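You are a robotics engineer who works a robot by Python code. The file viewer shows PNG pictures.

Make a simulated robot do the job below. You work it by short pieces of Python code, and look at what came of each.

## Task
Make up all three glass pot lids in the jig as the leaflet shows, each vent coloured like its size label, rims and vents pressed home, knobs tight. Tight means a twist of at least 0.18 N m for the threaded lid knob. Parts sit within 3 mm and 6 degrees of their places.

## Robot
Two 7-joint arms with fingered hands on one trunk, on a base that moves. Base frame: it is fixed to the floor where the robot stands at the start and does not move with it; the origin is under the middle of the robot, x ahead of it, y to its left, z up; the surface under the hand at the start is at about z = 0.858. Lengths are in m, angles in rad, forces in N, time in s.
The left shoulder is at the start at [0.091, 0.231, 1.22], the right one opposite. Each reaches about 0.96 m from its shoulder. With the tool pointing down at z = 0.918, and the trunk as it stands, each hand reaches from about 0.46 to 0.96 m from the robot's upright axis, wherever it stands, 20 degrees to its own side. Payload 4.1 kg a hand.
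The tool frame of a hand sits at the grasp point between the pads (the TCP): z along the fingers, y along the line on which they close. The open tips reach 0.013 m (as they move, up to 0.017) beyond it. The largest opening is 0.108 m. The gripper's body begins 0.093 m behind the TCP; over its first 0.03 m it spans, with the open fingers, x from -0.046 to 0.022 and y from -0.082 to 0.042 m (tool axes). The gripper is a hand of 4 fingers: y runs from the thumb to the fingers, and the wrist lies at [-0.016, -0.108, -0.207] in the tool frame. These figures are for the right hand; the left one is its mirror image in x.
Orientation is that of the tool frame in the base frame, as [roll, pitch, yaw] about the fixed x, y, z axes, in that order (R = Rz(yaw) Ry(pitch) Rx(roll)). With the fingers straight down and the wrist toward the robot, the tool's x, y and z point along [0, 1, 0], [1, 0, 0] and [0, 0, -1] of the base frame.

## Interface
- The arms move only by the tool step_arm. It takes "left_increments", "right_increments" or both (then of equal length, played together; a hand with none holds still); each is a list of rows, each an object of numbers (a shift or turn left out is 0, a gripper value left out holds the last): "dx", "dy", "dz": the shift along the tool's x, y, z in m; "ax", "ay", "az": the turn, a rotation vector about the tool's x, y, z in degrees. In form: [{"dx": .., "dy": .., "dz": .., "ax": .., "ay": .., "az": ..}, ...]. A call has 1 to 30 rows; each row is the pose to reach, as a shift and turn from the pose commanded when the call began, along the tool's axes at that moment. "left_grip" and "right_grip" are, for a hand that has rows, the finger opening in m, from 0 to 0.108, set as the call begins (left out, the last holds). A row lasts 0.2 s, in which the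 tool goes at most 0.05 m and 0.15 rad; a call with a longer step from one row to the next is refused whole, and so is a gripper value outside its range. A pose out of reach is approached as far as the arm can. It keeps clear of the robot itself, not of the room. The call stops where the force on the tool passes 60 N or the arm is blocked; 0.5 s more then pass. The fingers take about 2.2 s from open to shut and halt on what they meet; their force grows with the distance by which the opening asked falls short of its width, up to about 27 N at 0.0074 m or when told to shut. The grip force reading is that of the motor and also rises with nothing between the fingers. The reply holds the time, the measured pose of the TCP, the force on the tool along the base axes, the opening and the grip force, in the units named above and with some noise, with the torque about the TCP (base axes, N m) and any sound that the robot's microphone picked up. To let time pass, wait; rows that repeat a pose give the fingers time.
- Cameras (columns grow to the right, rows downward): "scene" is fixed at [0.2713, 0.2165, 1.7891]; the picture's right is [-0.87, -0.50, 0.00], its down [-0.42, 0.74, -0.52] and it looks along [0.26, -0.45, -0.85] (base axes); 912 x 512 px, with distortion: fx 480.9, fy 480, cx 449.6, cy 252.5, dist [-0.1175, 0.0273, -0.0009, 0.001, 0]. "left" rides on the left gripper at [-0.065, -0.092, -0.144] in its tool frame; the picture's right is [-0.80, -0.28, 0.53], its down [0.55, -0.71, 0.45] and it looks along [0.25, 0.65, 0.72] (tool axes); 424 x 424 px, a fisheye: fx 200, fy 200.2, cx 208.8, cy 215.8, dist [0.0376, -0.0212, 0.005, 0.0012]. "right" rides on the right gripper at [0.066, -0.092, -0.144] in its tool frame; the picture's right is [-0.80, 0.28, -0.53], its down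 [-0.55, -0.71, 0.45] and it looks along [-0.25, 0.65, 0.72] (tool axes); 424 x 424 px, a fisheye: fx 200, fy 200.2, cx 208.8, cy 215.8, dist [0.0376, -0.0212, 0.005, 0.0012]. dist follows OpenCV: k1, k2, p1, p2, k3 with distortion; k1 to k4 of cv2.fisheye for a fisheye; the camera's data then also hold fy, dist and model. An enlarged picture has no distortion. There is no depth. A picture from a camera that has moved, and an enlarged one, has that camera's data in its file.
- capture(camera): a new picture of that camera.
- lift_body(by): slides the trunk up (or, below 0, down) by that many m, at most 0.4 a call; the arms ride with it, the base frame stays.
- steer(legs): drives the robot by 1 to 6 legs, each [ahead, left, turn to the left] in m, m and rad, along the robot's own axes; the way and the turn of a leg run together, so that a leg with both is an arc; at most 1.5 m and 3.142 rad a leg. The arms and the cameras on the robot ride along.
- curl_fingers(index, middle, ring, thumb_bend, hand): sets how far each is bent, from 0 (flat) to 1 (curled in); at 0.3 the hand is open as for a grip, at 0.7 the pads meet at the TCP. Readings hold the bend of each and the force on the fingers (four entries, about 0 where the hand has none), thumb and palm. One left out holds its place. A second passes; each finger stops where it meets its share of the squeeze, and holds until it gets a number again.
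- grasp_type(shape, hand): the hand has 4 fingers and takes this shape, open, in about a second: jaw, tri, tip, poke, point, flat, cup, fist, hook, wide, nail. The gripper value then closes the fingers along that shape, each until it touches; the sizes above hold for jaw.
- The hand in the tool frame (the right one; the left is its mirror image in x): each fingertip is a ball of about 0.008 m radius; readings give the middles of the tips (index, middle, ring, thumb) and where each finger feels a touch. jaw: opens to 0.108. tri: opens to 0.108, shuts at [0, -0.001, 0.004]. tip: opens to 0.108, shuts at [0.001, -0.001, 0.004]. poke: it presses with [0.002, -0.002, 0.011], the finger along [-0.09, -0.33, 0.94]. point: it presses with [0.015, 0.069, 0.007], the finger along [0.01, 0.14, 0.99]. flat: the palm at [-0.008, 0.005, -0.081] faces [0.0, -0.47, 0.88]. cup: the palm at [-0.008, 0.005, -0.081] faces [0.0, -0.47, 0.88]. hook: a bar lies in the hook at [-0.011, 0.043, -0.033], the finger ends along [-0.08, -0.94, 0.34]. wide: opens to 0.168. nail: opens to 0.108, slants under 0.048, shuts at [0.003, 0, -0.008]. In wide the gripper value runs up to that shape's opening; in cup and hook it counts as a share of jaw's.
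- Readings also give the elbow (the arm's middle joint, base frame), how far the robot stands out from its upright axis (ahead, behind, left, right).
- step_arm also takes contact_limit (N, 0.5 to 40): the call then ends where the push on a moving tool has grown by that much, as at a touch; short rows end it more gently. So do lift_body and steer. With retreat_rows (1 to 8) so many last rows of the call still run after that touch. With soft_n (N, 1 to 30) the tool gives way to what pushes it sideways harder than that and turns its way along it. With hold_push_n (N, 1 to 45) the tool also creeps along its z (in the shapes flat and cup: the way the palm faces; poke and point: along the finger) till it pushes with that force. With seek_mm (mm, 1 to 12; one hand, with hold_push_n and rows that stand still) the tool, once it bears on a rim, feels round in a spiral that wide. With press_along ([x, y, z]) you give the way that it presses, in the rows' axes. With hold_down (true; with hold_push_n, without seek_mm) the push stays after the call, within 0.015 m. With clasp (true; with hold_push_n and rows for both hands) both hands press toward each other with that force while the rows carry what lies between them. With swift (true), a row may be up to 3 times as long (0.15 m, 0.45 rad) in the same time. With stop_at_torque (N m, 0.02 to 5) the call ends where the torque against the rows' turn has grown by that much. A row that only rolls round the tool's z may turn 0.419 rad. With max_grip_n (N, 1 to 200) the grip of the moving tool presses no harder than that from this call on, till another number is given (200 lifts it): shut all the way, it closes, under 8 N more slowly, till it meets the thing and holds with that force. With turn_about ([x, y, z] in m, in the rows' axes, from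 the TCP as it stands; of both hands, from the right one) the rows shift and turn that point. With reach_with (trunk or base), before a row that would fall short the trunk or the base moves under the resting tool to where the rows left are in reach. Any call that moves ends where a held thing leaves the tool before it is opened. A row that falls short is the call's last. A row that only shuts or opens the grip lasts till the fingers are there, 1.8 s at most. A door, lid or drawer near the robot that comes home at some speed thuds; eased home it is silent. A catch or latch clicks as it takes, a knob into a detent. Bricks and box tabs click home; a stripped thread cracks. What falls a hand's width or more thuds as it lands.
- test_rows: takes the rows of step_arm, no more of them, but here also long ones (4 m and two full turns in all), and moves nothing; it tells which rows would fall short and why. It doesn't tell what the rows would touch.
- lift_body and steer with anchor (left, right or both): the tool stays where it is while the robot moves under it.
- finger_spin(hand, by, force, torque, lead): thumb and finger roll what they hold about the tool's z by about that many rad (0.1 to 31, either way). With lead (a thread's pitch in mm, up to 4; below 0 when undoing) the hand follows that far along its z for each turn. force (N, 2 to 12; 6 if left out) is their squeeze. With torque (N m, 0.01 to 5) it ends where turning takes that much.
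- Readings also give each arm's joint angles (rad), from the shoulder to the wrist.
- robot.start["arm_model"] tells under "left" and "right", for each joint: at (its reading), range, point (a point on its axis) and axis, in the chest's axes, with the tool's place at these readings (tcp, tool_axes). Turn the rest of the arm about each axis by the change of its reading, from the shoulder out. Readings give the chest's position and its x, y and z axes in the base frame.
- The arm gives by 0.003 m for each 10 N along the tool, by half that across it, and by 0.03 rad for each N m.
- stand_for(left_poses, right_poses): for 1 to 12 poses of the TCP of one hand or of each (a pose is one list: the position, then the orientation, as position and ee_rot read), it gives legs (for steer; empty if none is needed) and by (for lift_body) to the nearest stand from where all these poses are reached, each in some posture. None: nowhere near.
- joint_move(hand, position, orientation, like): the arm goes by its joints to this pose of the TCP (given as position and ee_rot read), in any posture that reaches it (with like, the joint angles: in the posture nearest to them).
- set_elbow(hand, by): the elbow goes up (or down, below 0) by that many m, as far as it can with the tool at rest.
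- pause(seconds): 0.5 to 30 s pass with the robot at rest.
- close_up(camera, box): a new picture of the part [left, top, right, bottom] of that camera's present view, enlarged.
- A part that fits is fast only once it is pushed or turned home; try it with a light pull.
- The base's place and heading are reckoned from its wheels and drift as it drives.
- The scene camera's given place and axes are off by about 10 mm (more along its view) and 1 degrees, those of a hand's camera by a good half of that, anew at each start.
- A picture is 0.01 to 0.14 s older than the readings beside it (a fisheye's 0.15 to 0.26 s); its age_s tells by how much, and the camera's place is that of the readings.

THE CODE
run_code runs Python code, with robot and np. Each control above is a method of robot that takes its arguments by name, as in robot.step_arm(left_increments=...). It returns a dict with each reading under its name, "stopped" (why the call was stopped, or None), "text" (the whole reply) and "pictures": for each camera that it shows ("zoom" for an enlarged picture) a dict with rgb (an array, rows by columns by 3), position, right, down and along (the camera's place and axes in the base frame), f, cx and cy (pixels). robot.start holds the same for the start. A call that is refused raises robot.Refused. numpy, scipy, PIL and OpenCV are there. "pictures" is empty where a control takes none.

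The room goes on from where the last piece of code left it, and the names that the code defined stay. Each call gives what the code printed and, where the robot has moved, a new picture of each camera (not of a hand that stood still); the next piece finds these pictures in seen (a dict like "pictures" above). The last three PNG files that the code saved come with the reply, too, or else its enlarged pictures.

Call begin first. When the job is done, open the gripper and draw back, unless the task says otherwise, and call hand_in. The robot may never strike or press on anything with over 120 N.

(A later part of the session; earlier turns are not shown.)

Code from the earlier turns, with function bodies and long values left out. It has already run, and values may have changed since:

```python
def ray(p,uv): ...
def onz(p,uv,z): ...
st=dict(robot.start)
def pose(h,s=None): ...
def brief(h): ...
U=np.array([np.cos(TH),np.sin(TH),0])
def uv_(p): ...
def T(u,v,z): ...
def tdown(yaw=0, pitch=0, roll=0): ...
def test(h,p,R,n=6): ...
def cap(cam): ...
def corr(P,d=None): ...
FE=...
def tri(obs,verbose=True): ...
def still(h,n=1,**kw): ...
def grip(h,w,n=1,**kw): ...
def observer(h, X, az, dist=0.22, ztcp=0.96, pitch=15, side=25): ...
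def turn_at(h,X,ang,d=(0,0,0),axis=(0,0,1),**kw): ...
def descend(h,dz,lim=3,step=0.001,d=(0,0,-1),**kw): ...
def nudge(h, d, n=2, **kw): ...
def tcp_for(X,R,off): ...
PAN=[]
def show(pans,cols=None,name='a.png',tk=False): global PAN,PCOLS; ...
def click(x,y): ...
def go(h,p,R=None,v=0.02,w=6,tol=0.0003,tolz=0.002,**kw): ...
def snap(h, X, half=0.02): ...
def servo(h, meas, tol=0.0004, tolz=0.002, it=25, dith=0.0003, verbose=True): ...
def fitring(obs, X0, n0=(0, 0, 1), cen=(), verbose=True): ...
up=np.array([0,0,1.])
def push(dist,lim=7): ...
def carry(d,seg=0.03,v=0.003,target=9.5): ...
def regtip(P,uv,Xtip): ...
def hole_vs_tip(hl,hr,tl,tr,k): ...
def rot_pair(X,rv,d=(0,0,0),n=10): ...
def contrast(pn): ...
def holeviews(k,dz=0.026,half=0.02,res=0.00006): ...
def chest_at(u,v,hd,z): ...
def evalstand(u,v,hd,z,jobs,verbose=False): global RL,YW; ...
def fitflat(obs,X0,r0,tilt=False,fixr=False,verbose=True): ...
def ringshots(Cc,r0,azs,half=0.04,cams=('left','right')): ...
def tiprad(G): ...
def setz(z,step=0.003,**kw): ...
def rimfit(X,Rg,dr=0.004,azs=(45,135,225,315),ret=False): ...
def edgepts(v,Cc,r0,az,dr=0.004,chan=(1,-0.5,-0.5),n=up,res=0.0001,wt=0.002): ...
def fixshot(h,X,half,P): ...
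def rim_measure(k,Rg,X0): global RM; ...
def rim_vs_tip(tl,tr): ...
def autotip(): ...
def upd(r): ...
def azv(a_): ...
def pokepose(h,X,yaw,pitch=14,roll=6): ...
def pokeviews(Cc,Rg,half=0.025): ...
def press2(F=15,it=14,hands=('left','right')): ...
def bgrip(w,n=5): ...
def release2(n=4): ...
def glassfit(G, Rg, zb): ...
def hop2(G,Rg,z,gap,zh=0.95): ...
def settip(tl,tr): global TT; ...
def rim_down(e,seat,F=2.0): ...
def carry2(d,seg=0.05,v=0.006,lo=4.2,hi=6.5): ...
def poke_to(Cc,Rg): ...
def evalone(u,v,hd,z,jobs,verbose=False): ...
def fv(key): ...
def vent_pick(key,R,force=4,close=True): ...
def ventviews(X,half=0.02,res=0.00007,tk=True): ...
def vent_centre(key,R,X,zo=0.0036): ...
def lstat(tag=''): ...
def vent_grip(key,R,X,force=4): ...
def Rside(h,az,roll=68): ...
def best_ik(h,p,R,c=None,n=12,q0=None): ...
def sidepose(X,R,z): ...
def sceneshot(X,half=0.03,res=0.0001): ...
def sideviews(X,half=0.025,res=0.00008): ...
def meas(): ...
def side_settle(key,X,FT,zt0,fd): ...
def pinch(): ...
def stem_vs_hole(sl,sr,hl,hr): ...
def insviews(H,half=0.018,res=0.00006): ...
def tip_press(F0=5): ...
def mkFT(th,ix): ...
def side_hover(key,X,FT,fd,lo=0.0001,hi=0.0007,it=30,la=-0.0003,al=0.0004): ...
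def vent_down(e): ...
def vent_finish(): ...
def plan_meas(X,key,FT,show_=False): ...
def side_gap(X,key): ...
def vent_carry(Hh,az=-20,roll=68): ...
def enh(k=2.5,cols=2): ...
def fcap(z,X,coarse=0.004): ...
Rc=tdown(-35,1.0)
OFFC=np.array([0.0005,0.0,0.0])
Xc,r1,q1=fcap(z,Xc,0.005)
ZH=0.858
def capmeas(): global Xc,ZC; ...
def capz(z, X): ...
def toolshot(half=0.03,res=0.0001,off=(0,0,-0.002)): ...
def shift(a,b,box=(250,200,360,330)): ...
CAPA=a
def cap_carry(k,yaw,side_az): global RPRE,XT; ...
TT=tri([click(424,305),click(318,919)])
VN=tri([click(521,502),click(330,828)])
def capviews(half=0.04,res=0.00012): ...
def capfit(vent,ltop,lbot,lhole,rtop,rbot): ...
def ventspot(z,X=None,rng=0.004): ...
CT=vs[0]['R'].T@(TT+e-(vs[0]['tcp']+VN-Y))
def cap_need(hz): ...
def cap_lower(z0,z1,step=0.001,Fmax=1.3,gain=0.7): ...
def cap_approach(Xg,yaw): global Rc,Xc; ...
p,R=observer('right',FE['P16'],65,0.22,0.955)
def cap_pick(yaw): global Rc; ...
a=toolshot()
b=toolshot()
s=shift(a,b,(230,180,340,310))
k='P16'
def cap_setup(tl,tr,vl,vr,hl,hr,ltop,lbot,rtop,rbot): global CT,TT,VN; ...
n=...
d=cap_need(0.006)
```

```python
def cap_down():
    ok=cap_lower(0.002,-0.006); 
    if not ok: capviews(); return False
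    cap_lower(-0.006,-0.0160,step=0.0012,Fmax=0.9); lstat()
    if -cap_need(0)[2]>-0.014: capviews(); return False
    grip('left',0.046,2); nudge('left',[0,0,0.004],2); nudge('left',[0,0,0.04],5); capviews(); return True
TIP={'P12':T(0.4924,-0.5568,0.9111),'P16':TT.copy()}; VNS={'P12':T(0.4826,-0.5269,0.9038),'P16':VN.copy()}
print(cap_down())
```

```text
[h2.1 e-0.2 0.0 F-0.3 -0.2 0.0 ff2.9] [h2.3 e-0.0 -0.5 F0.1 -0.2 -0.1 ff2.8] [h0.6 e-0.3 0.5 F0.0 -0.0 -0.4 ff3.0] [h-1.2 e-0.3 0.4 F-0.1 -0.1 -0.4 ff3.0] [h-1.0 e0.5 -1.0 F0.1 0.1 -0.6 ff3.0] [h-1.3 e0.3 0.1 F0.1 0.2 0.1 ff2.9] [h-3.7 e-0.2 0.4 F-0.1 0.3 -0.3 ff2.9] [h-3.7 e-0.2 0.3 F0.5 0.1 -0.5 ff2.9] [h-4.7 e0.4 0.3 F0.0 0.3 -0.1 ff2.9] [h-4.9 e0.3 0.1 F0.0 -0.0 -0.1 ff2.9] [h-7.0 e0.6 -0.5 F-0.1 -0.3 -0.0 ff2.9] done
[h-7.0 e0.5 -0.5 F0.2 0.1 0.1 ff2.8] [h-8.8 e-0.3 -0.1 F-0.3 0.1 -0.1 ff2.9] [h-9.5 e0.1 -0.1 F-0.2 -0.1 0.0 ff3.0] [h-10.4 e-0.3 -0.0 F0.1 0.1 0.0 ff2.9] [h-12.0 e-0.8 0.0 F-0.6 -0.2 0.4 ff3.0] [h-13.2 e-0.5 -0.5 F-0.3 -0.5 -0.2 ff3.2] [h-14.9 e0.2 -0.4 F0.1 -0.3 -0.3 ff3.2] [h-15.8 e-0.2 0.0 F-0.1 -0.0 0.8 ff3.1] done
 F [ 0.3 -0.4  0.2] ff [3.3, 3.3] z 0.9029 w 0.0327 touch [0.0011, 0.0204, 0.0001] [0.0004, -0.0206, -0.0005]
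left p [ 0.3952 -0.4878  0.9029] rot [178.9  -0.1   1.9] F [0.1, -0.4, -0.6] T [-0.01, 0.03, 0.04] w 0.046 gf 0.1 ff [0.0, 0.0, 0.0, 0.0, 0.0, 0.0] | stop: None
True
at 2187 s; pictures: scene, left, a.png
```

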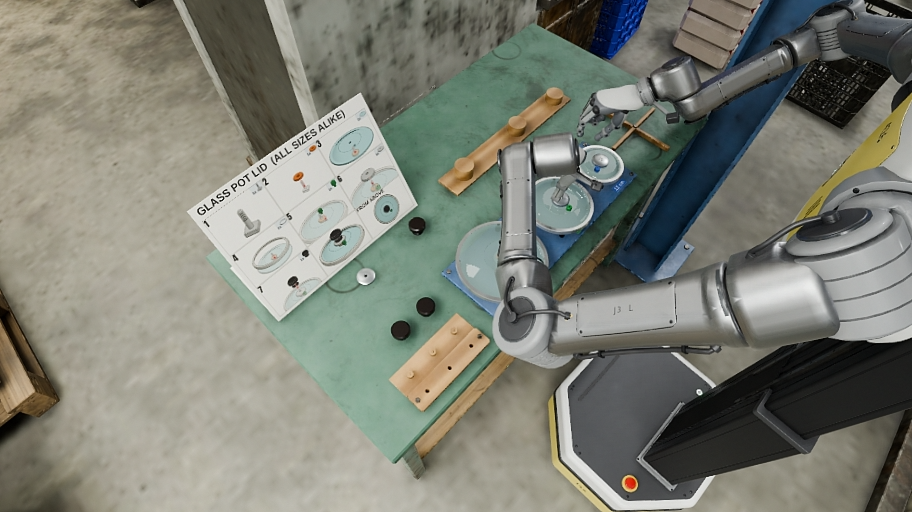

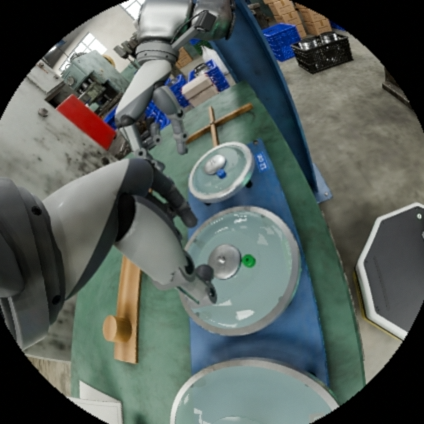

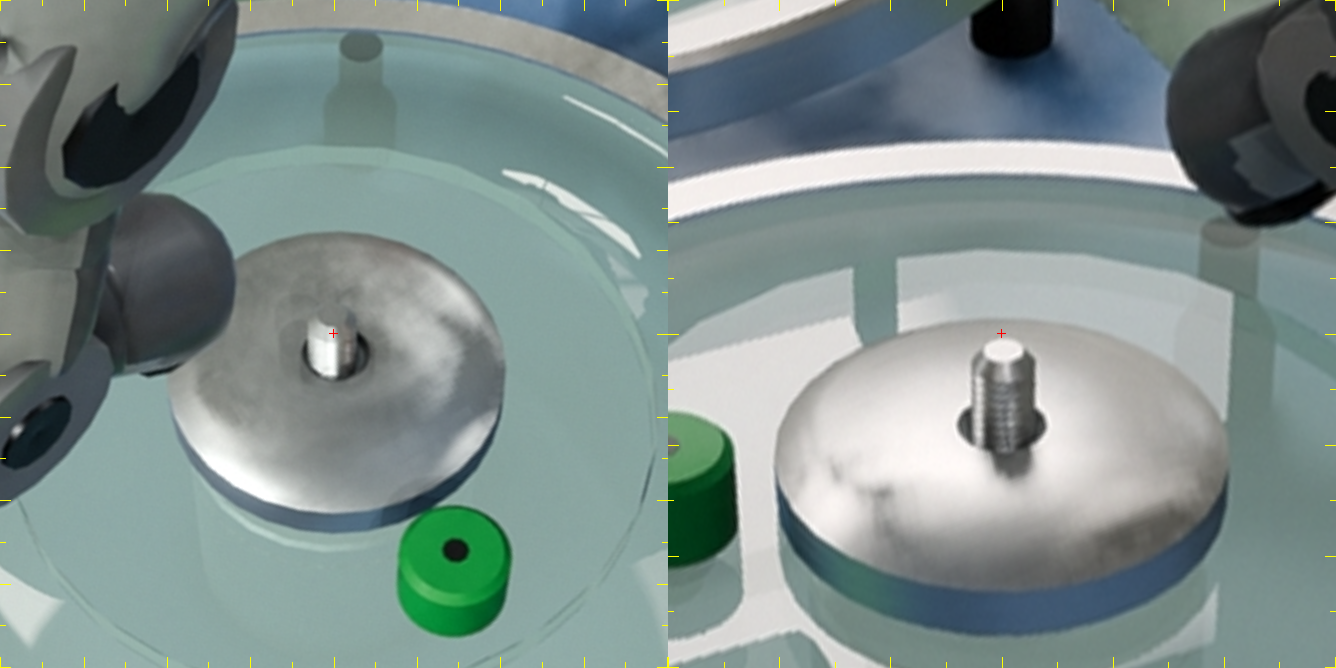

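```python
P=cap('scene')
for uv in ((418,204),(279,320),(366,276),(417,224)):
    print(uv,uv_(onz(corr(P),np.array(uv,float),0.852 if uv[1]!=224 else 0.881)).round(3))
for yaw in (-70,-80,-90,-100):
    test('left',T(0.695,0.043,0.851),tdown(yaw,1))
    test('left',T(0.70,-0.122,0.875),tdown(yaw,0))
```

```text
(418, 204) [ 0.757 -0.202  0.852]
(279, 320) [0.76  0.22  0.852]
(366, 276) [0.702 0.019 0.852]
(417, 224) [ 0.701 -0.145  0.881]
[0.695 0.043 0.851] left hand would fall short: row 6 (row 6: joint 4 at its end (1 is at the shoulder); short by 0.051 m and 0.0 rad; the last pose is in reach with the trunk moved by -0.1 m; with reach_with the robot looks for a place from which th | q [ 0.8   0.53  1.01  0.12 -2.86  1.23  1.09] 0.0306 elb [0.36 0.04 1.22]
[ 0.7   -0.122  0.875] every row is in reach | q [ 0.78  0.47 -0.39  0.37 -1.66  1.1   1.5 ] 0.0001 elb [ 0.37 -0.02  1.2 ]
[0.695 0.043 0.851] left hand would fall short: row 6 (row 6: joint 4 at its end (1 is at the shoulder); short by 0.071 m and 0.0 rad; the last pose is in reach with the trunk moved by -0.1 m; with reach_with the robot looks for a place from which th | q [ 0.81  0.54  0.95  0.12 -2.86  1.3   0.98] 0.0435 elb [0.36 0.04 1.23]
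[ 0.7   -0.122  0.875] every row is in reach | q [ 0.93  0.4  -0.34  0.03 -1.68  1.18  1.17] 0.0024 elb [ 0.4  -0.06  1.24]
[0.695 0.043 0.851] left hand would fall short: row 5, 6 (row 5: joint 4 at its end (1 is at the shoulder); short by 0.01 m and 0.0 rad; the last pose is in reach with the trunk moved by -0.15 m; with reach_with the robot looks for a place from which | q [ 0.83  0.54  0.88  0.12 -2.86  1.37  0.86] 0.0555 elb [0.37 0.04 1.23]
[ 0.7   -0.122  0.875] left hand would fall short: row 6 (row 6: joint 4 at its end (1 is at the shoulder); short by 0.021 m and 0.017 rad; the last pose is in reach with the trunk moved by -0.05 m; with reach_with the robot looks for a place from which | q [ 0.92  0.36  0.79  0.12 -2.86  1.32  1.06] 0.0142 elb [ 0.4  -0.04  1.23]
[0.695 0.043 0.851] left hand would fall short: row 5, 6 (row 5: joint 4 at its end (1 is at the shoulder); short by 0.026 m and 0.017 rad; the last pose is in reach with the trunk moved by -0.25 m; with reach_with the robot looks for a place from wh | q [ 0.84  0.54  0.8   0.12 -2.86  1.43  0.75] 0.0664 elb [0.37 0.03 1.24]
[ 0.7   -0.122  0.875] left hand would fall short: row 6 (row 6: joint 4 at its end (1 is at the shoulder); short by 0.039 m and 0.052 rad; the last pose is in reach with the trunk moved by -0.05 m; with reach_with the robot looks for a place from which | q [ 0.94  0.36  0.73  0.12 -2.86  1.39  0.94] 0.0265 elb [ 0.4  -0.04  1.24]
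at 2187 s; pictures: scene
```

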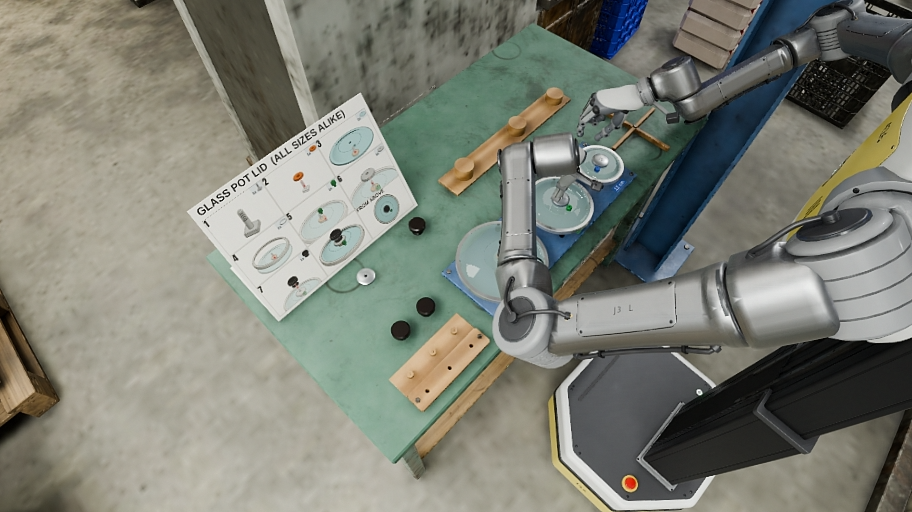

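```python
Q=corr(P)
for uv,v0 in (((360,94),-0.202),((188,211),0.22)):
    d=ray(Q,np.array(uv,float))[0]; c=uv_(Q['position']); dd=uv_(d); t=(v0-c[1])/dd[1]; print((c+t*dd).round(3))
for yaw in (-15,-25,-35,-45):
    test('left',T(0.695,0.043,0.851),tdown(yaw,1))
p,R=observer('right',FE['P20'],65,0.22,0.96); test('right',p,R)
```

```text
[ 0.913 -0.202  1.104]
[0.93  0.22  1.089]
[0.695 0.043 0.851] every row is in reach | q [ 0.51  0.69 -0.39  0.71 -1.83  0.62  2.47] 0.0 elb [0.28 0.08 1.17]
[0.695 0.043 0.851] every row is in reach | q [ 0.54  0.65 -0.32  0.6  -1.69  0.71  2.11] 0.0001 elb [0.29 0.07 1.17]
[0.695 0.043 0.851] every row is in reach | q [ 0.6   0.62 -0.27  0.44 -1.61  0.83  1.8 ] 0.0001 elb [0.31 0.05 1.18]
[0.695 0.043 0.851] every row is in reach | q [ 0.72  0.59 -0.25  0.18 -1.54  0.95  1.48] 0.0003 elb [0.35 0.03 1.2 ]
[ 0.5445 -0.3426  0.96  ] every row is in reach | q [ 0.75  0.56 -1.4   1.78  0.02 -0.74  1.11] 0.0 elb [ 0.3  -0.76  1.18]
at 2187 s; pictures: scene
```

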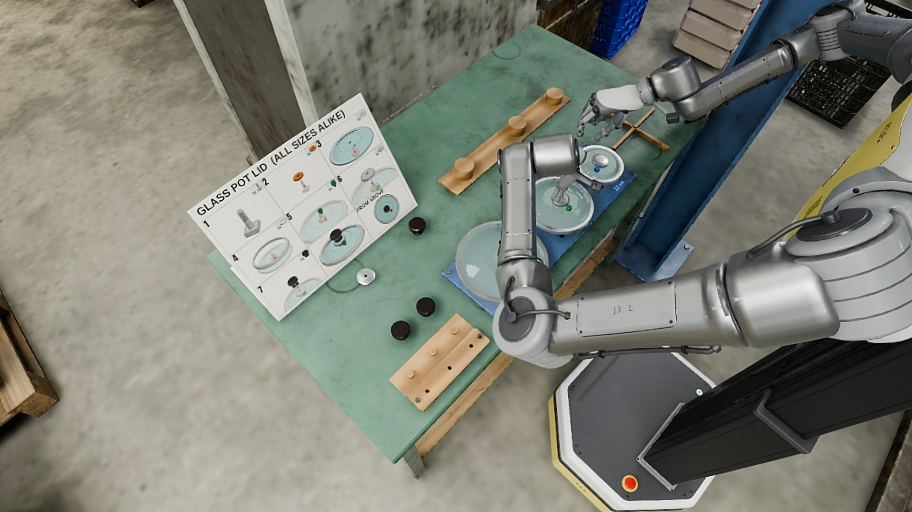

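```python
go('left',np.r_[pose('left')[0][:2],0.965],tol=0)
cap_approach(T(0.695,0.043,0.855),-35)
go('right',p,R,tol=0,v=0.03,w=5); print(uv_(pose('left')[0]))
```

```text
[0.6976 0.0454 0.855 ] 0.020923338243230116 0.8666666666666667 [0.572, 0.726, -0.394, 0.639, -1.578, 0.841, 1.991] [[0.0005, 0.0307, -0.0073], [0.0088, -0.0038, -0.051], [0.027, -0.0073, -0.0599], [0.0021, -0.0316, -0.0094]]
[0.6962 0.0443 0.8854]
at 2197 s; pictures: scene, right, left, a.png
```

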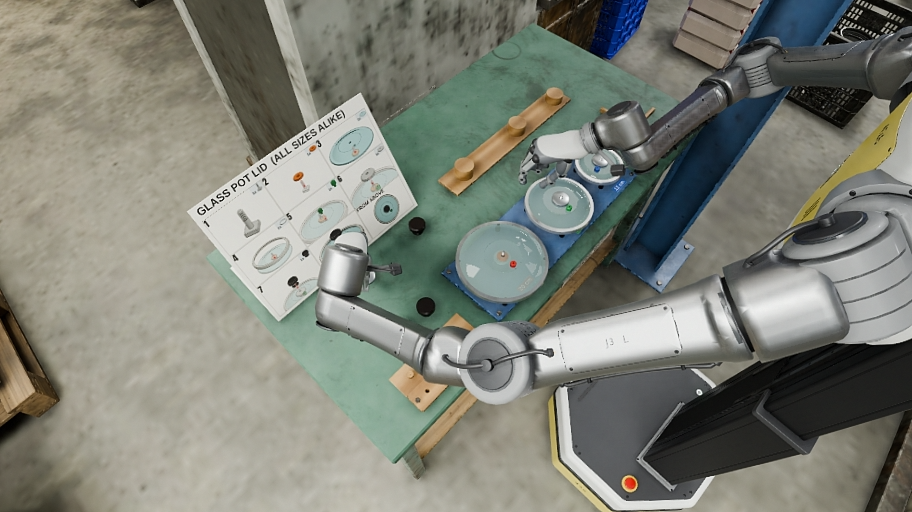

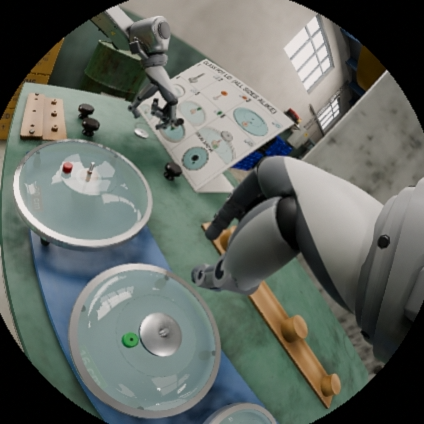

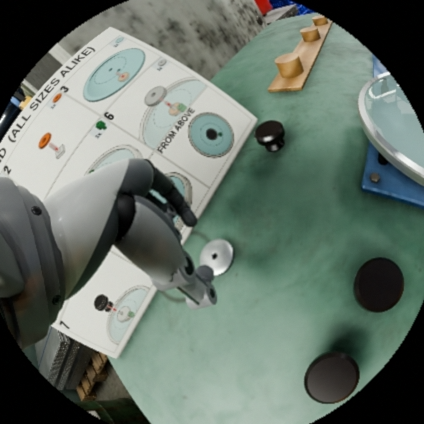

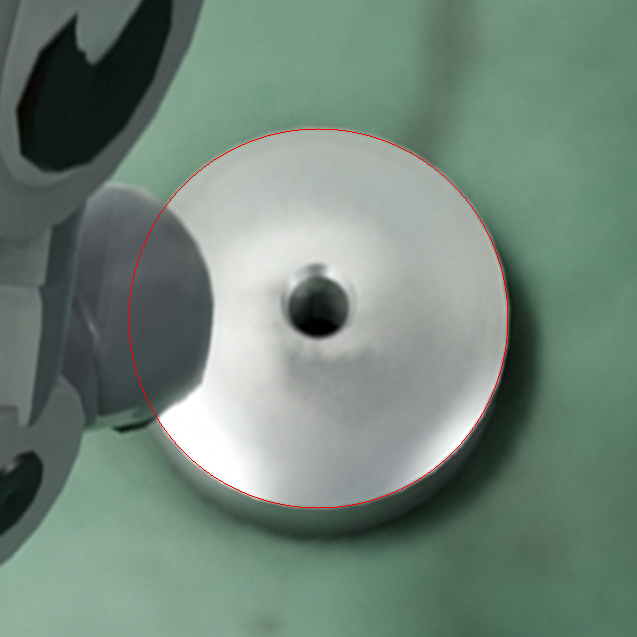

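```python
cap_pick(-35)
```

```text
servo 2 [[1.5, 2.1, -2.9], [-0.5, 0.3, 0.3]] ... [[1.5, 2.1, -2.9], [-0.5, 0.3, 0.3]]
left p [ 0.6897 -0.1096  0.8509] rot [178.9   0.1  42.7] F [0.3, 0.7, -0.5] T [0.02, 0.01, 0.04] w 0.0483 gf 0.1 ff [0.4, 0.0, 0.1, 0.0, 0.1, 0.0] | stop: stopped in row 8 (left hand): the force on the tool changed by as much as was asked; the commanded pose now lies on the row's line, as far along as the tool got
   moved [-0.2 -0.2 -6.4]
left p [ 0.6892 -0.1094  0.851 ] rot [179.    0.1  42.7] F [-0.3, 0.4, 3.8] T [0.02, 0.09, 0.04] w 0.0484 gf 0.1 ff [0.3, 0.1, 0.1, 0.0, 3.1, 0.0] | stop: None
[[0.0005, 0.0307, -0.0073], [0.0088, -0.0038, -0.051], [0.027, -0.0073, -0.0599], [0.0021, -0.0316, -0.0094]] [None, None, None, [-0.0027, -0.0299, 0.0009]]
left p [ 0.6894 -0.1092  0.8509] rot [178.9   0.1  42.7] F [0.4, -0.1, 3.2] T [0.0, -0.07, -0.01] w 0.0345 gf 4.7 ff [4.5, 0.0, 0.0, 0.0, 4.1, 0.1] | stop: None
[[-0.0011, 0.023, -0.0082], [0.009, -0.0039, -0.059], [0.0266, -0.0067, -0.0681], [0.0007, -0.0278, -0.0089]] [[-0.0007, 0.0186, -0.0039], None, None, [0.0024, -0.0211, -0.004]]
 F [-0.3 -0.1  0.2] ff [3.4, 3.3] z 0.8552 w 0.0337 touch [0.0034, 0.0187, -0.0013] [0.0061, -0.0209, -0.001]
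 F [-0.1 -0.3  0.5] ff [3.3, 3.2] z 0.8600 w 0.0337 touch [0.0034, 0.0195, -0.0011] [0.0052, -0.0212, -0.0012]
 F [-0.   0.3  0.3] ff [3.4, 3.3] z 0.8605 w 0.0333 touch [0.0028, 0.0192, -0.0011] [0.0047, -0.0211, -0.0007]
(np.int64(-1), np.int64(-3), 0.7) (np.int64(4), np.int64(0), 0.98)
at 2218 s; pictures: scene, left, a.png
```

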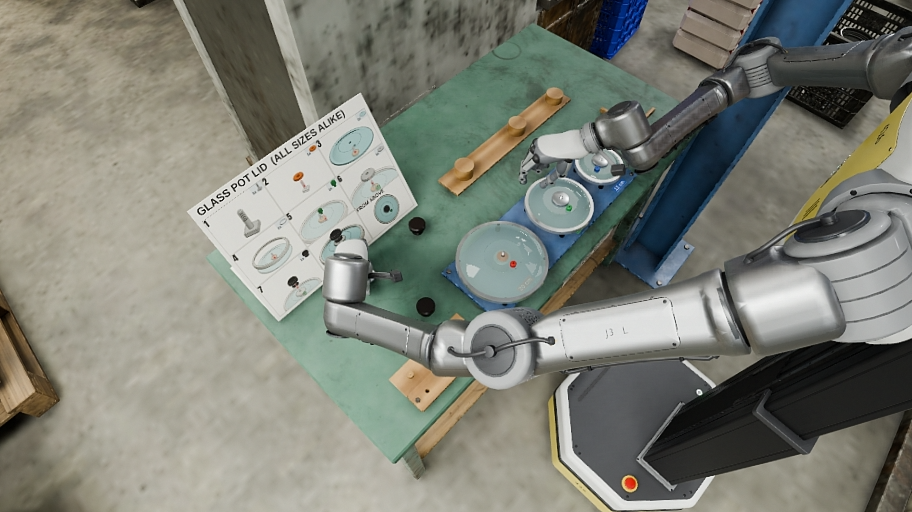

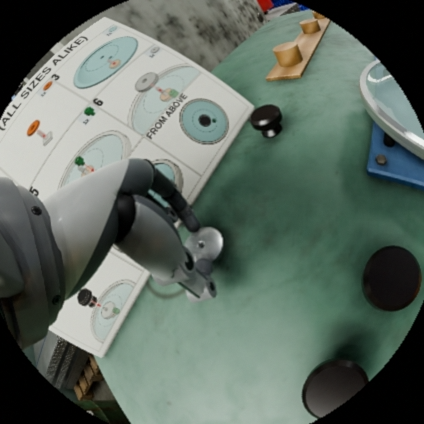

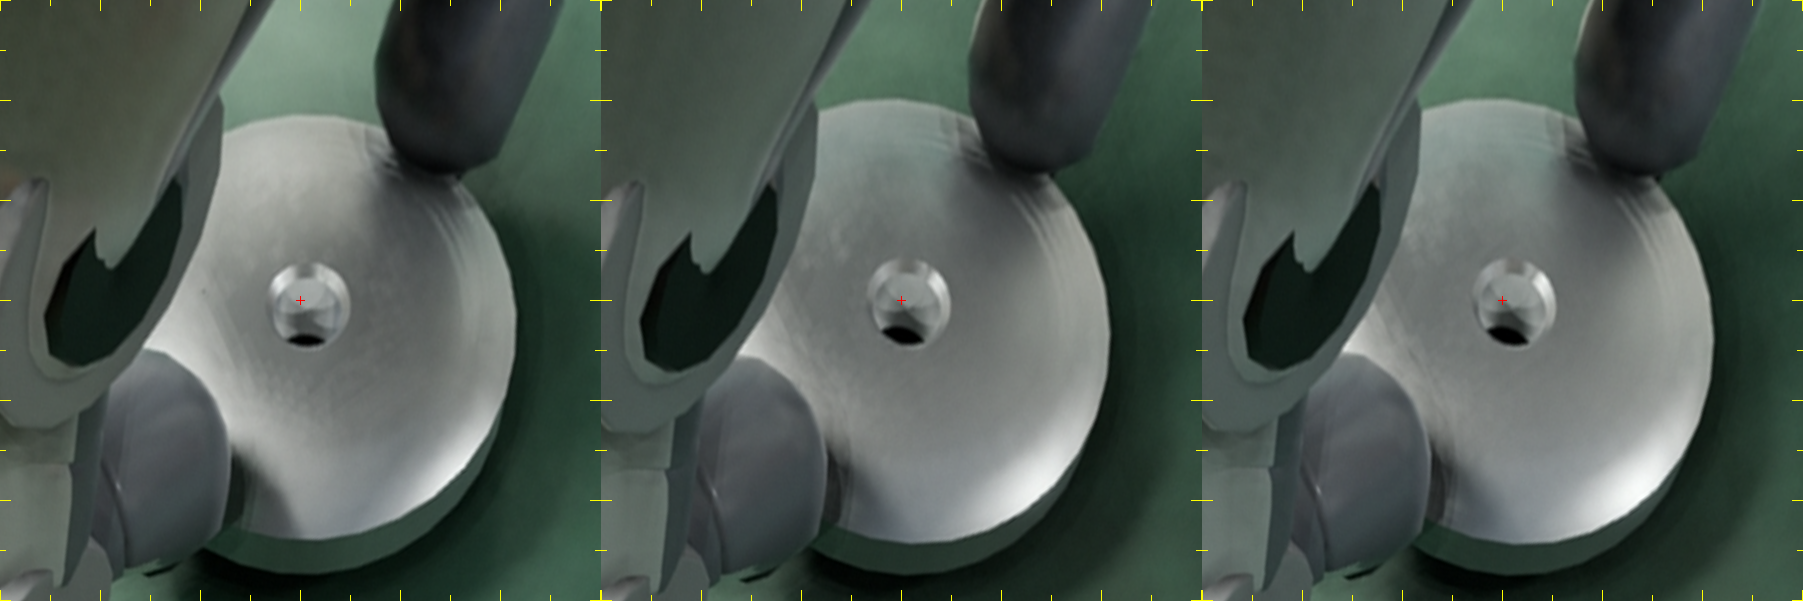

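```python
r=descend('left',0.007,1.5,step=0.001); grip('left',0.048,2); nudge('left',[0,0,0.010],3)
z=snap('left',Xc,0.045); Xc,r1,q1=fcap(z,Xc,0.006); print(uv_(Xc),r1,q1)
OFFC=np.array([0.0015,0.0005,0.0]); cap_pick(-35)
```

```text
left p [ 0.6896 -0.1093  0.8537] rot [178.9   0.1  42.7] F [0.3, -0.9, 0.0] T [-0.05, 0.0, -0.04] w 0.0333 gf 4.8 ff [4.1, 0.0, 0.1, 0.0, 3.5, 0.0] | stop: None
   moved [-1.5 -0.3 -6.8]
left p [ 0.6895 -0.1091  0.8536] rot [178.9   0.1  42.7] F [0.0, 0.4, -0.7] T [-0.02, 0.0, 0.0] w 0.0481 gf 0.1 ff [0.0, 0.0, 0.0, 0.0, 0.0, 0.1] | stop: None
[0.6962 0.0448 0.855 ] 0.021020052028693278 0.7916666666666666
servo 2 [[-0.9, -0.7, -2.9], [0.3, -0.3, 0.9]] ... [[-0.9, -0.7, -2.9], [0.3, -0.3, 0.9]]
left p [ 0.6874 -0.1088  0.8507] rot [179.2   0.1  42.1] F [0.0, -0.6, 1.9] T [0.01, 0.02, 0.03] w 0.048 gf 0.1 ff [0.3, 0.0, 0.1, 0.0, 1.7, 0.0] | stop: None
   moved [-0.8  0.4 -6.2]
left p [ 0.6875 -0.1088  0.8507] rot [179.2   0.1  42.1] F [-0.2, 0.7, 3.9] T [0.08, 0.11, 0.0] w 0.048 gf 0.0 ff [0.1, 0.0, 0.0, 0.1, 3.7, 0.0] | stop: None
[[-0.0004, 0.0324, -0.0079], [0.0083, -0.0051, -0.0513], [0.0269, -0.0081, -0.06], [0.0019, -0.0325, -0.0094]] [None, None, None, [-0.003, -0.0295, 0.0014]]
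left p [ 0.6876 -0.1088  0.8509] rot [179.1  -0.1  42.1] F [0.1, 0.6, 3.7] T [-0.01, 0.0, -0.02] w 0.0342 gf 4.8 ff [4.5, 0.1, 0.0, 0.0, 3.7, 0.0] | stop: None
[[-0.0019, 0.0236, -0.0077], [0.0089, -0.0041, -0.0613], [0.0266, -0.0062, -0.0675], [0.0009, -0.0266, -0.0092]] [[-0.0012, 0.0191, -0.0042], None, None, [0.0025, -0.0217, -0.004]]
 F [-0.1 -0.   0.1] ff [4.3, 4.3] z 0.8532 w 0.0329 touch [0.0027, 0.0191, -0.0014] [0.0052, -0.0212, -0.0011]
 F [ 0.  -0.1  0. ] ff [4.3, 4.3] z 0.8583 w 0.0329 touch [0.0028, 0.0194, -0.0019] [0.0054, -0.0216, -0.0002]
 F [ 0.1 -0.   0.3] ff [4.3, 4.2] z 0.8591 w 0.0329 touch [0.0043, 0.0192, -0.0013] [0.0064, -0.0206, -0.0005]
(np.int64(-21), np.int64(-15), 0.71) (np.int64(0), np.int64(0), 1.0)
at 2241 s; pictures: scene, left, a.png
```

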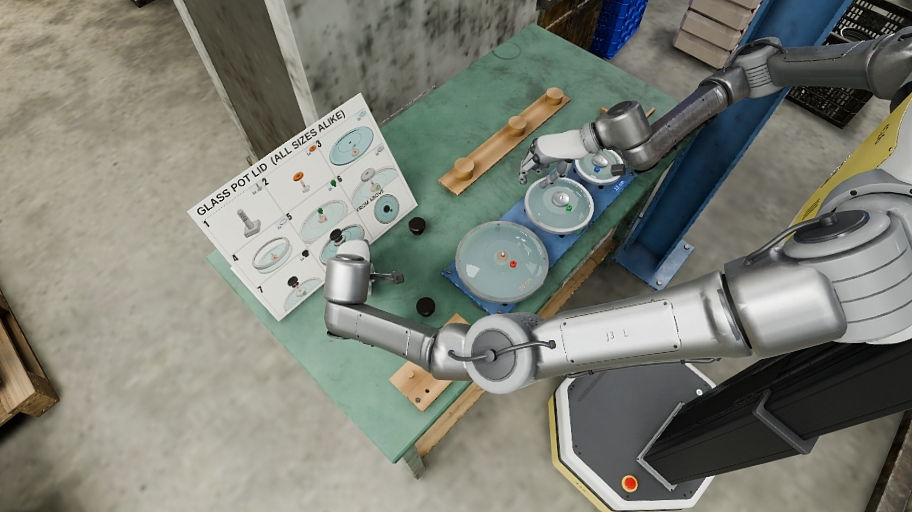

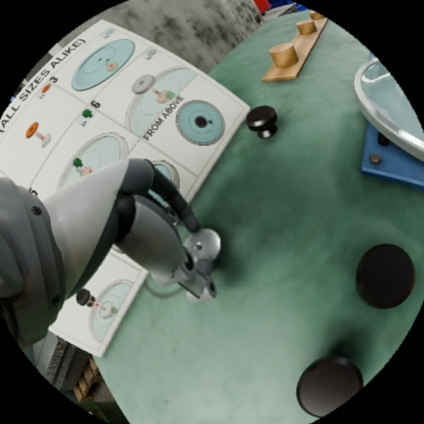

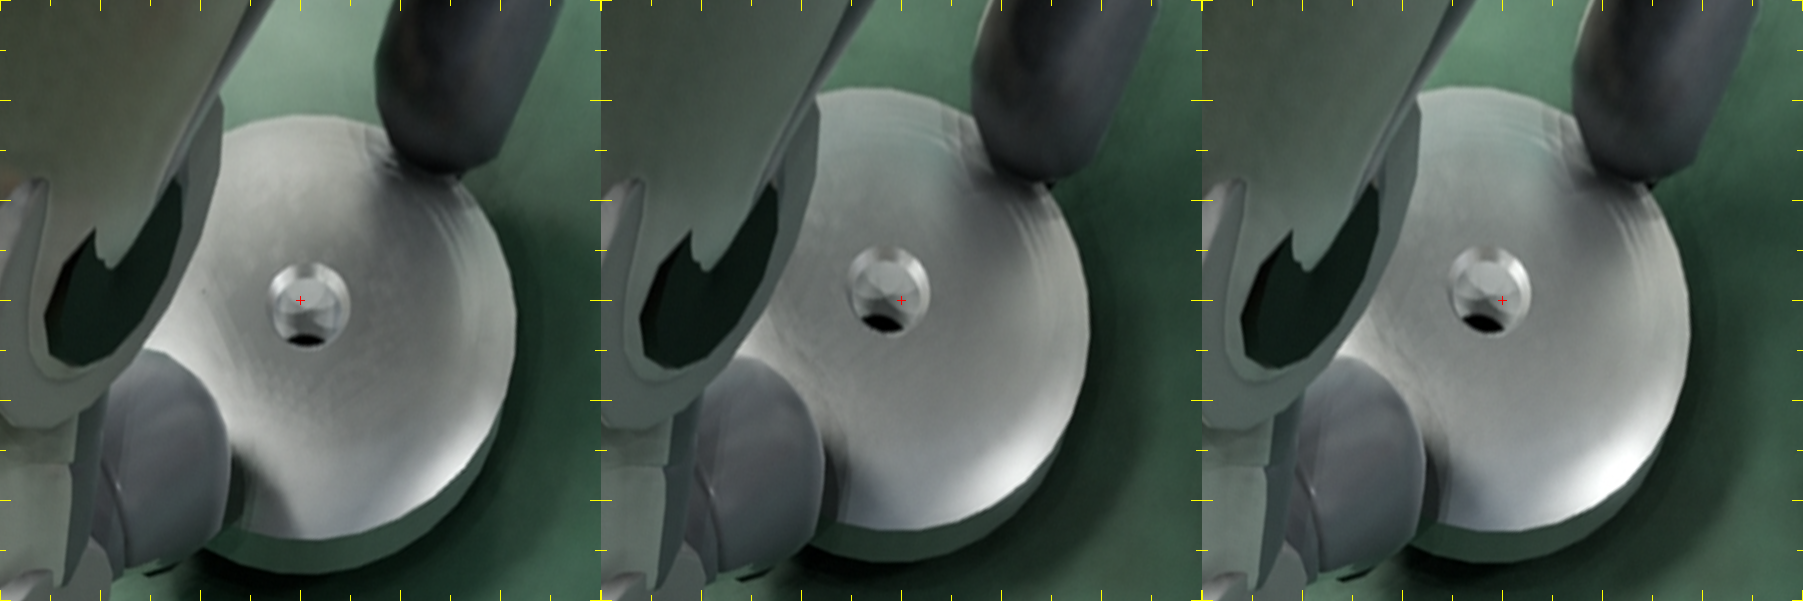

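```python
r=descend('left',0.006,1.5,step=0.001); grip('left',0.048,2); nudge('left',[0,0,0.010],3)
z=snap('left',Xc,0.045); Xc,r1,q1=fcap(z,Xc,0.006); print(uv_(Xc),r1,q1)
OFFC=np.array([0.0005,0.0005,0.0]); cap_pick(-25)
```

```text
left p [ 0.6863 -0.109   0.8544] rot [179.1   0.1  42.1] F [0.1, 0.0, 1.0] T [0.0, 0.01, 0.0] w 0.0333 gf 5.3 ff [4.6, 0.0, 0.0, 0.0, 4.6, 0.1] | stop: None
   moved [-0.1  0.5 -4.7]
left p [ 0.6862 -0.1091  0.8543] rot [179.2   0.1  42.1] F [0.8, -0.3, 0.1] T [0.0, 0.02, 0.01] w 0.048 gf 0.0 ff [0.0, 0.0, 0.0, 0.1, 0.0, 0.1] | stop: None
[0.692  0.0469 0.855 ] 0.020977238543383618 0.7166666666666667
servo 4 [[-0.3, 0.1, -1.5], [1.5, -0.3, -1.4]] ... [[0.6, -0.5, -1.4], [0.2, -0.2, -0.1]]
left p [ 0.6867 -0.1065  0.851 ] rot [178.8   0.2  52.1] F [-0.4, 0.4, 1.1] T [0.04, 0.01, -0.03] w 0.0478 gf 0.1 ff [0.0, 0.0, 0.0, 0.0, 0.4, 0.1] | stop: stopped in row 8 (left hand): the force on the tool changed by as much as was asked; the commanded pose now lies on the row's line, as far along as the tool got
   moved [ 1.5  1.2 -7.1]
left p [ 0.6861 -0.1063  0.8501] rot [178.8   0.1  52.2] F [-0.2, 0.5, 2.5] T [0.03, 0.07, 0.0] w 0.0478 gf 0.0 ff [0.0, 0.1, 0.0, 0.1, 2.6, 0.1] | stop: None
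[[-0.0001, 0.0307, -0.0079], [0.009, -0.0034, -0.051], [0.0268, -0.0079, -0.0598], [0.0016, -0.0331, -0.0088]] [None, None, None, [-0.0028, -0.0293, 0.0006]]
left p [ 0.6858 -0.1067  0.8498] rot [179.1   0.1  52.1] F [-0.2, -0.3, 3.1] T [0.02, 0.01, -0.02] w 0.0348 gf 4.9 ff [4.1, 0.1, 0.0, 0.1, 3.7, 0.0] | stop: None
[[-0.0014, 0.0229, -0.008], [0.0085, -0.0027, -0.0608], [0.0275, -0.0066, -0.0684], [0.0008, -0.0269, -0.0089]] [[-0.0011, 0.0188, -0.0039], None, None, [-0.0002, -0.0219, -0.005]]
 F [-0.   0.3 -0.3] ff [2.7, 2.7] z 0.8525 w 0.032 touch [0.0012, 0.0189, -0.0002] [0.0033, -0.0211, -0.0002]
 F [0.4 0.2 0.1] ff [2.4, 2.4] z 0.8592 w 0.032 touch [0.0038, 0.0191, 0.0006] [0.0026, -0.0211, -0.0009]
 F [-0.1  0.5  0. ] ff [2.4, 2.4] z 0.8614 w 0.032 touch [0.0024, 0.0186, -0.0003] [0.0034, -0.0206, -0.0011]
(np.int64(-11), np.int64(2), 0.85) (np.int64(0), np.int64(0), 0.99)
at 2265 s; pictures: scene, left, a.png
```

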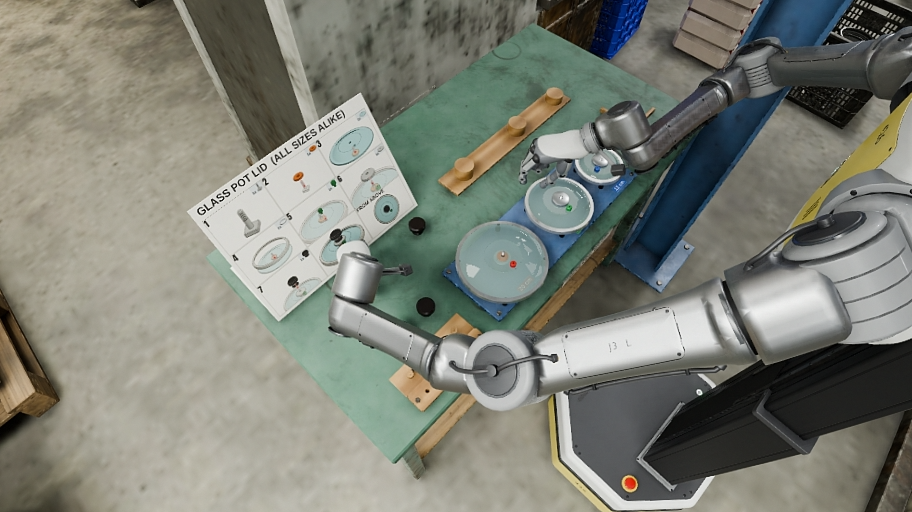

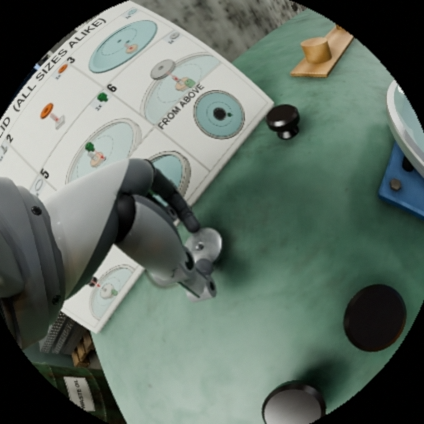

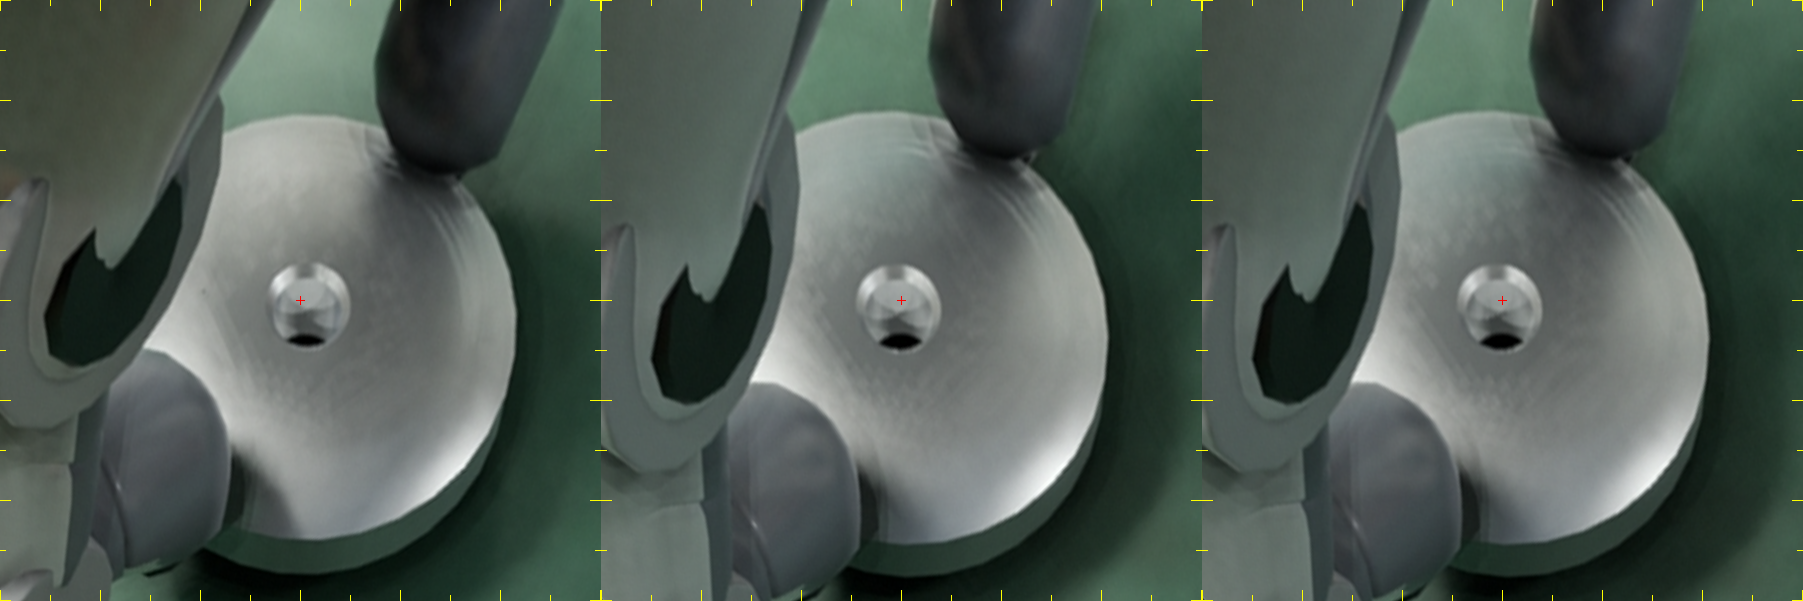

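```python
a=toolshot(); nudge('left',[0,0,0.006],4); upd(robot.pause(seconds=4)); b=toolshot(); s=shift(a,b,(240,200,350,330)); print(s); lstat()
assert abs(s[0])<5 and abs(s[1])<5 and s[2]>0.85
k='P20'; cap_carry(k,-68,57)
```

```text
(np.int64(0), np.int64(0), 0.99)
 F [-0.3  0.   0.5] ff [2.5, 2.5] z 0.8651 w 0.032 touch [0.0032, 0.0191, -0.0001] [0.0023, -0.0207, -0.0012]
 F [-0.   0.2 -0. ] ff [2.4, 2.3] z 0.9336 w 0.032 touch [0.0021, 0.0195, 0.0] [0.0028, -0.0216, -0.001]
[0.347, 0.913, -0.63, 1.564, -1.679, 0.892, 2.258]
 F [0.3 0.1 0. ] ff [2.4, 2.4] z 0.9292 w 0.032 touch [0.0031, 0.0197, -0.0001] [0.003, -0.0206, -0.0008]
at 2283 s; pictures: scene, left, a.png
```

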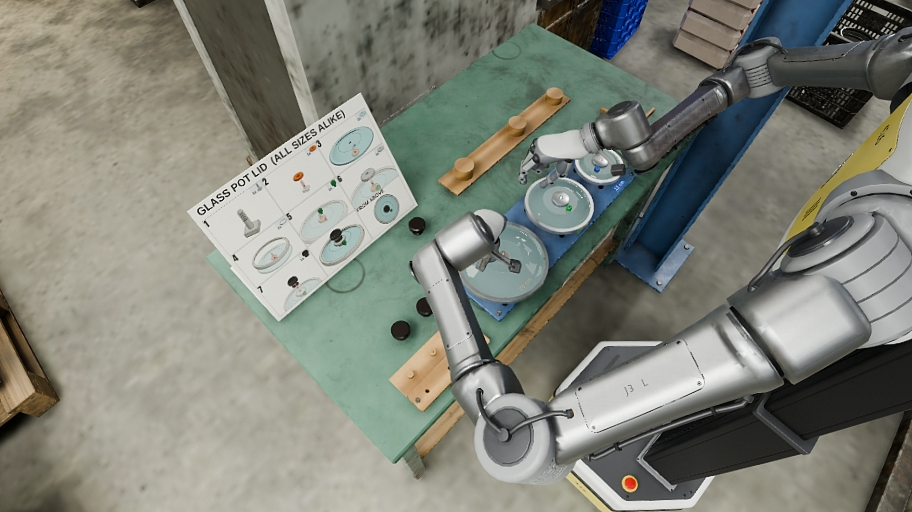

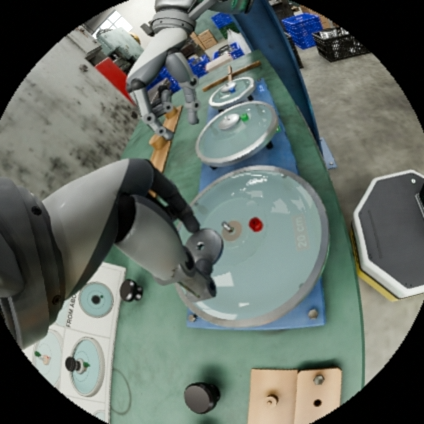

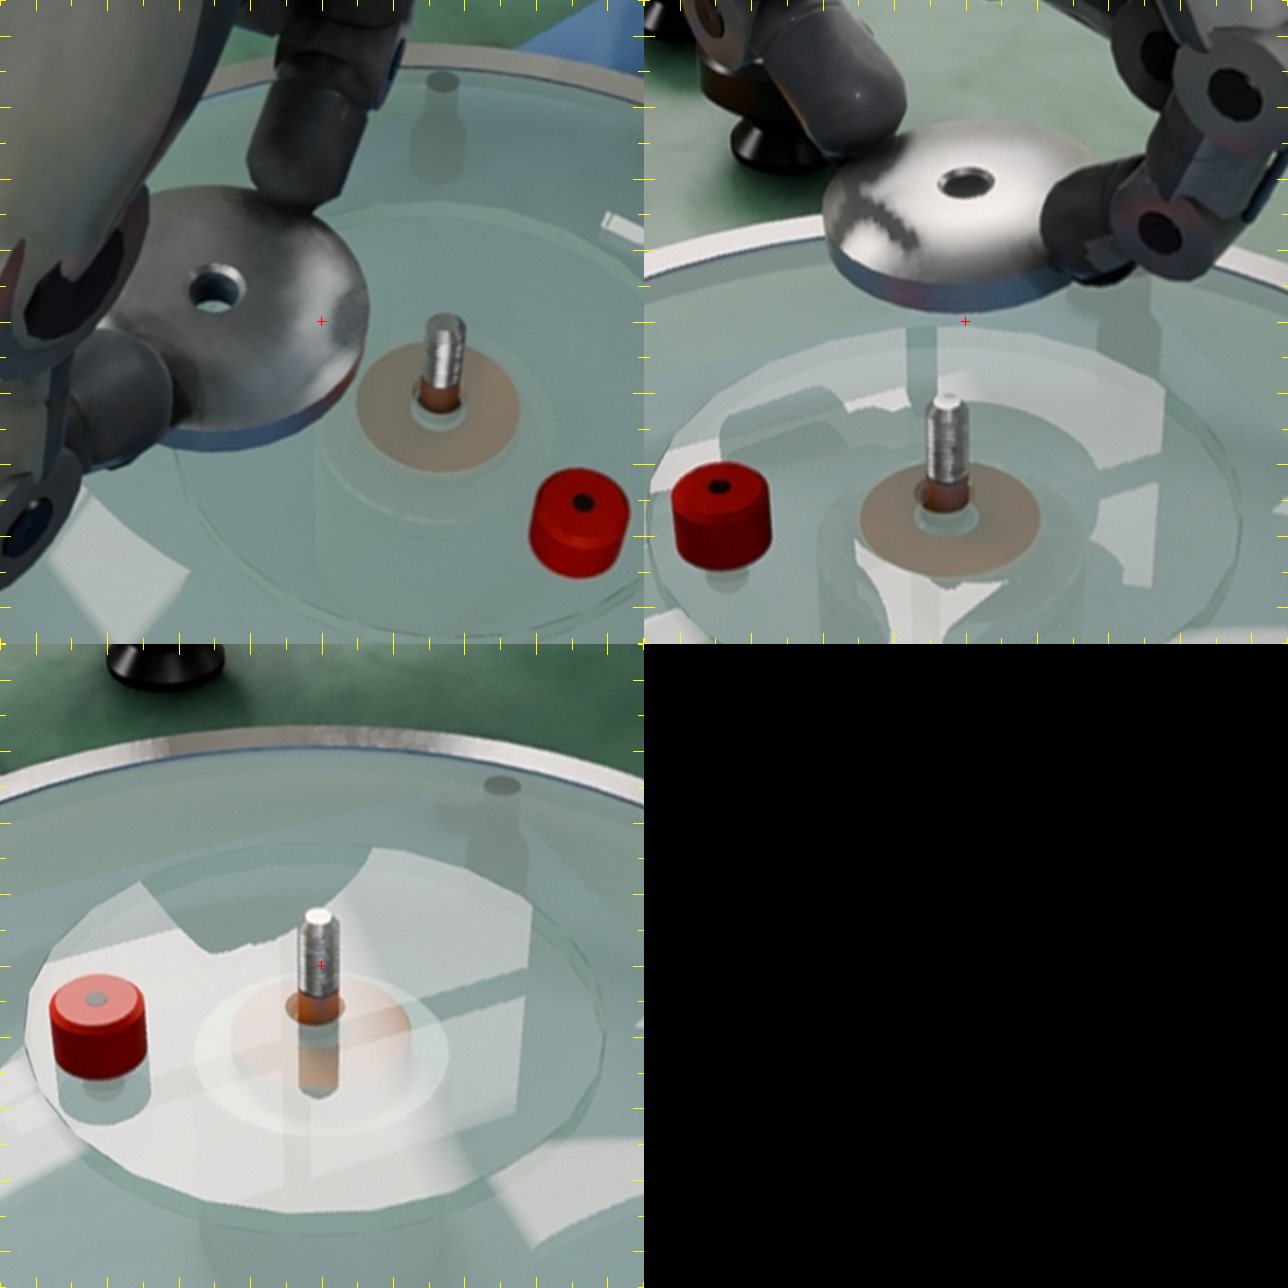

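```python
n=cap_setup((447,321),(947,401),(583,503),(719,486),(217,288),(966,182),[(210,185),(340,235),(370,305),(330,390),(260,425),(200,431)],[(330,409),(260,446),(200,451)],[(823,215),(865,267),(930,284),(1000,281)],[(865,295),(930,311),(1000,308)])
Pl=PAN[0]['P']; nT=Pl['R'].T@n
d=cap_need(0.006); nudge('left',d,6)
ax=np.cross(n,up); ang=np.degrees(np.arcsin(np.linalg.norm(ax))); print(ang)
if 1.5<ang<7:
    p,R=pose('left'); turn_at('left',p+R@CT,ang,axis=ax/np.linalg.norm(ax),tol=0,w=1.5); print(uv_(pose('left')[1]@nT))
servo('left',lambda:cap_need(0.0025),tol=0.0005,tolz=0.001,it=12); lstat(); vs=capviews()
```

```text
tri [ 0.4934 -0.1776  0.9204] miss mm [0.59, 0.59]
tri [ 0.4624 -0.1732  0.9135] miss mm [0.5, 0.5]
tri [ 0.5093 -0.1496  0.935 ] miss mm [0.82, 0.82]
centre [ 0.5095 -0.1492  0.9273] normal [-0.042   0.0106  0.9991] tilt 2.5 res [ 0.   -0.22  0.01  0.35  0.17  0.02 -1.07 -0.35  0.06  0.19  0.25  0.23 -0.03 -0.11 -0.14 -0.1   0.64  0.35  0.16 -0.87  0.22 -0.62]
vent [-0.47  0.04  0.  ] 41.135406
CT [-0.0014 -0.003   0.0023]
2.484531395428522
[ 0.0042 -0.002   1.    ]
servo 4 [[0.7, -0.5, -3.3], [-0.2, -0.6, 0.2]] ... [[0.5, 0.5, -0.8], [0.1, 0.4, 0.4]]
 F [-0.4  0.   0.4] ff [2.4, 2.3] z 0.9242 w 0.032 touch [0.0029, 0.0186, 0.0002] [0.0029, -0.0215, -0.0003]
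at 2291 s; pictures: scene, left, a.png
```

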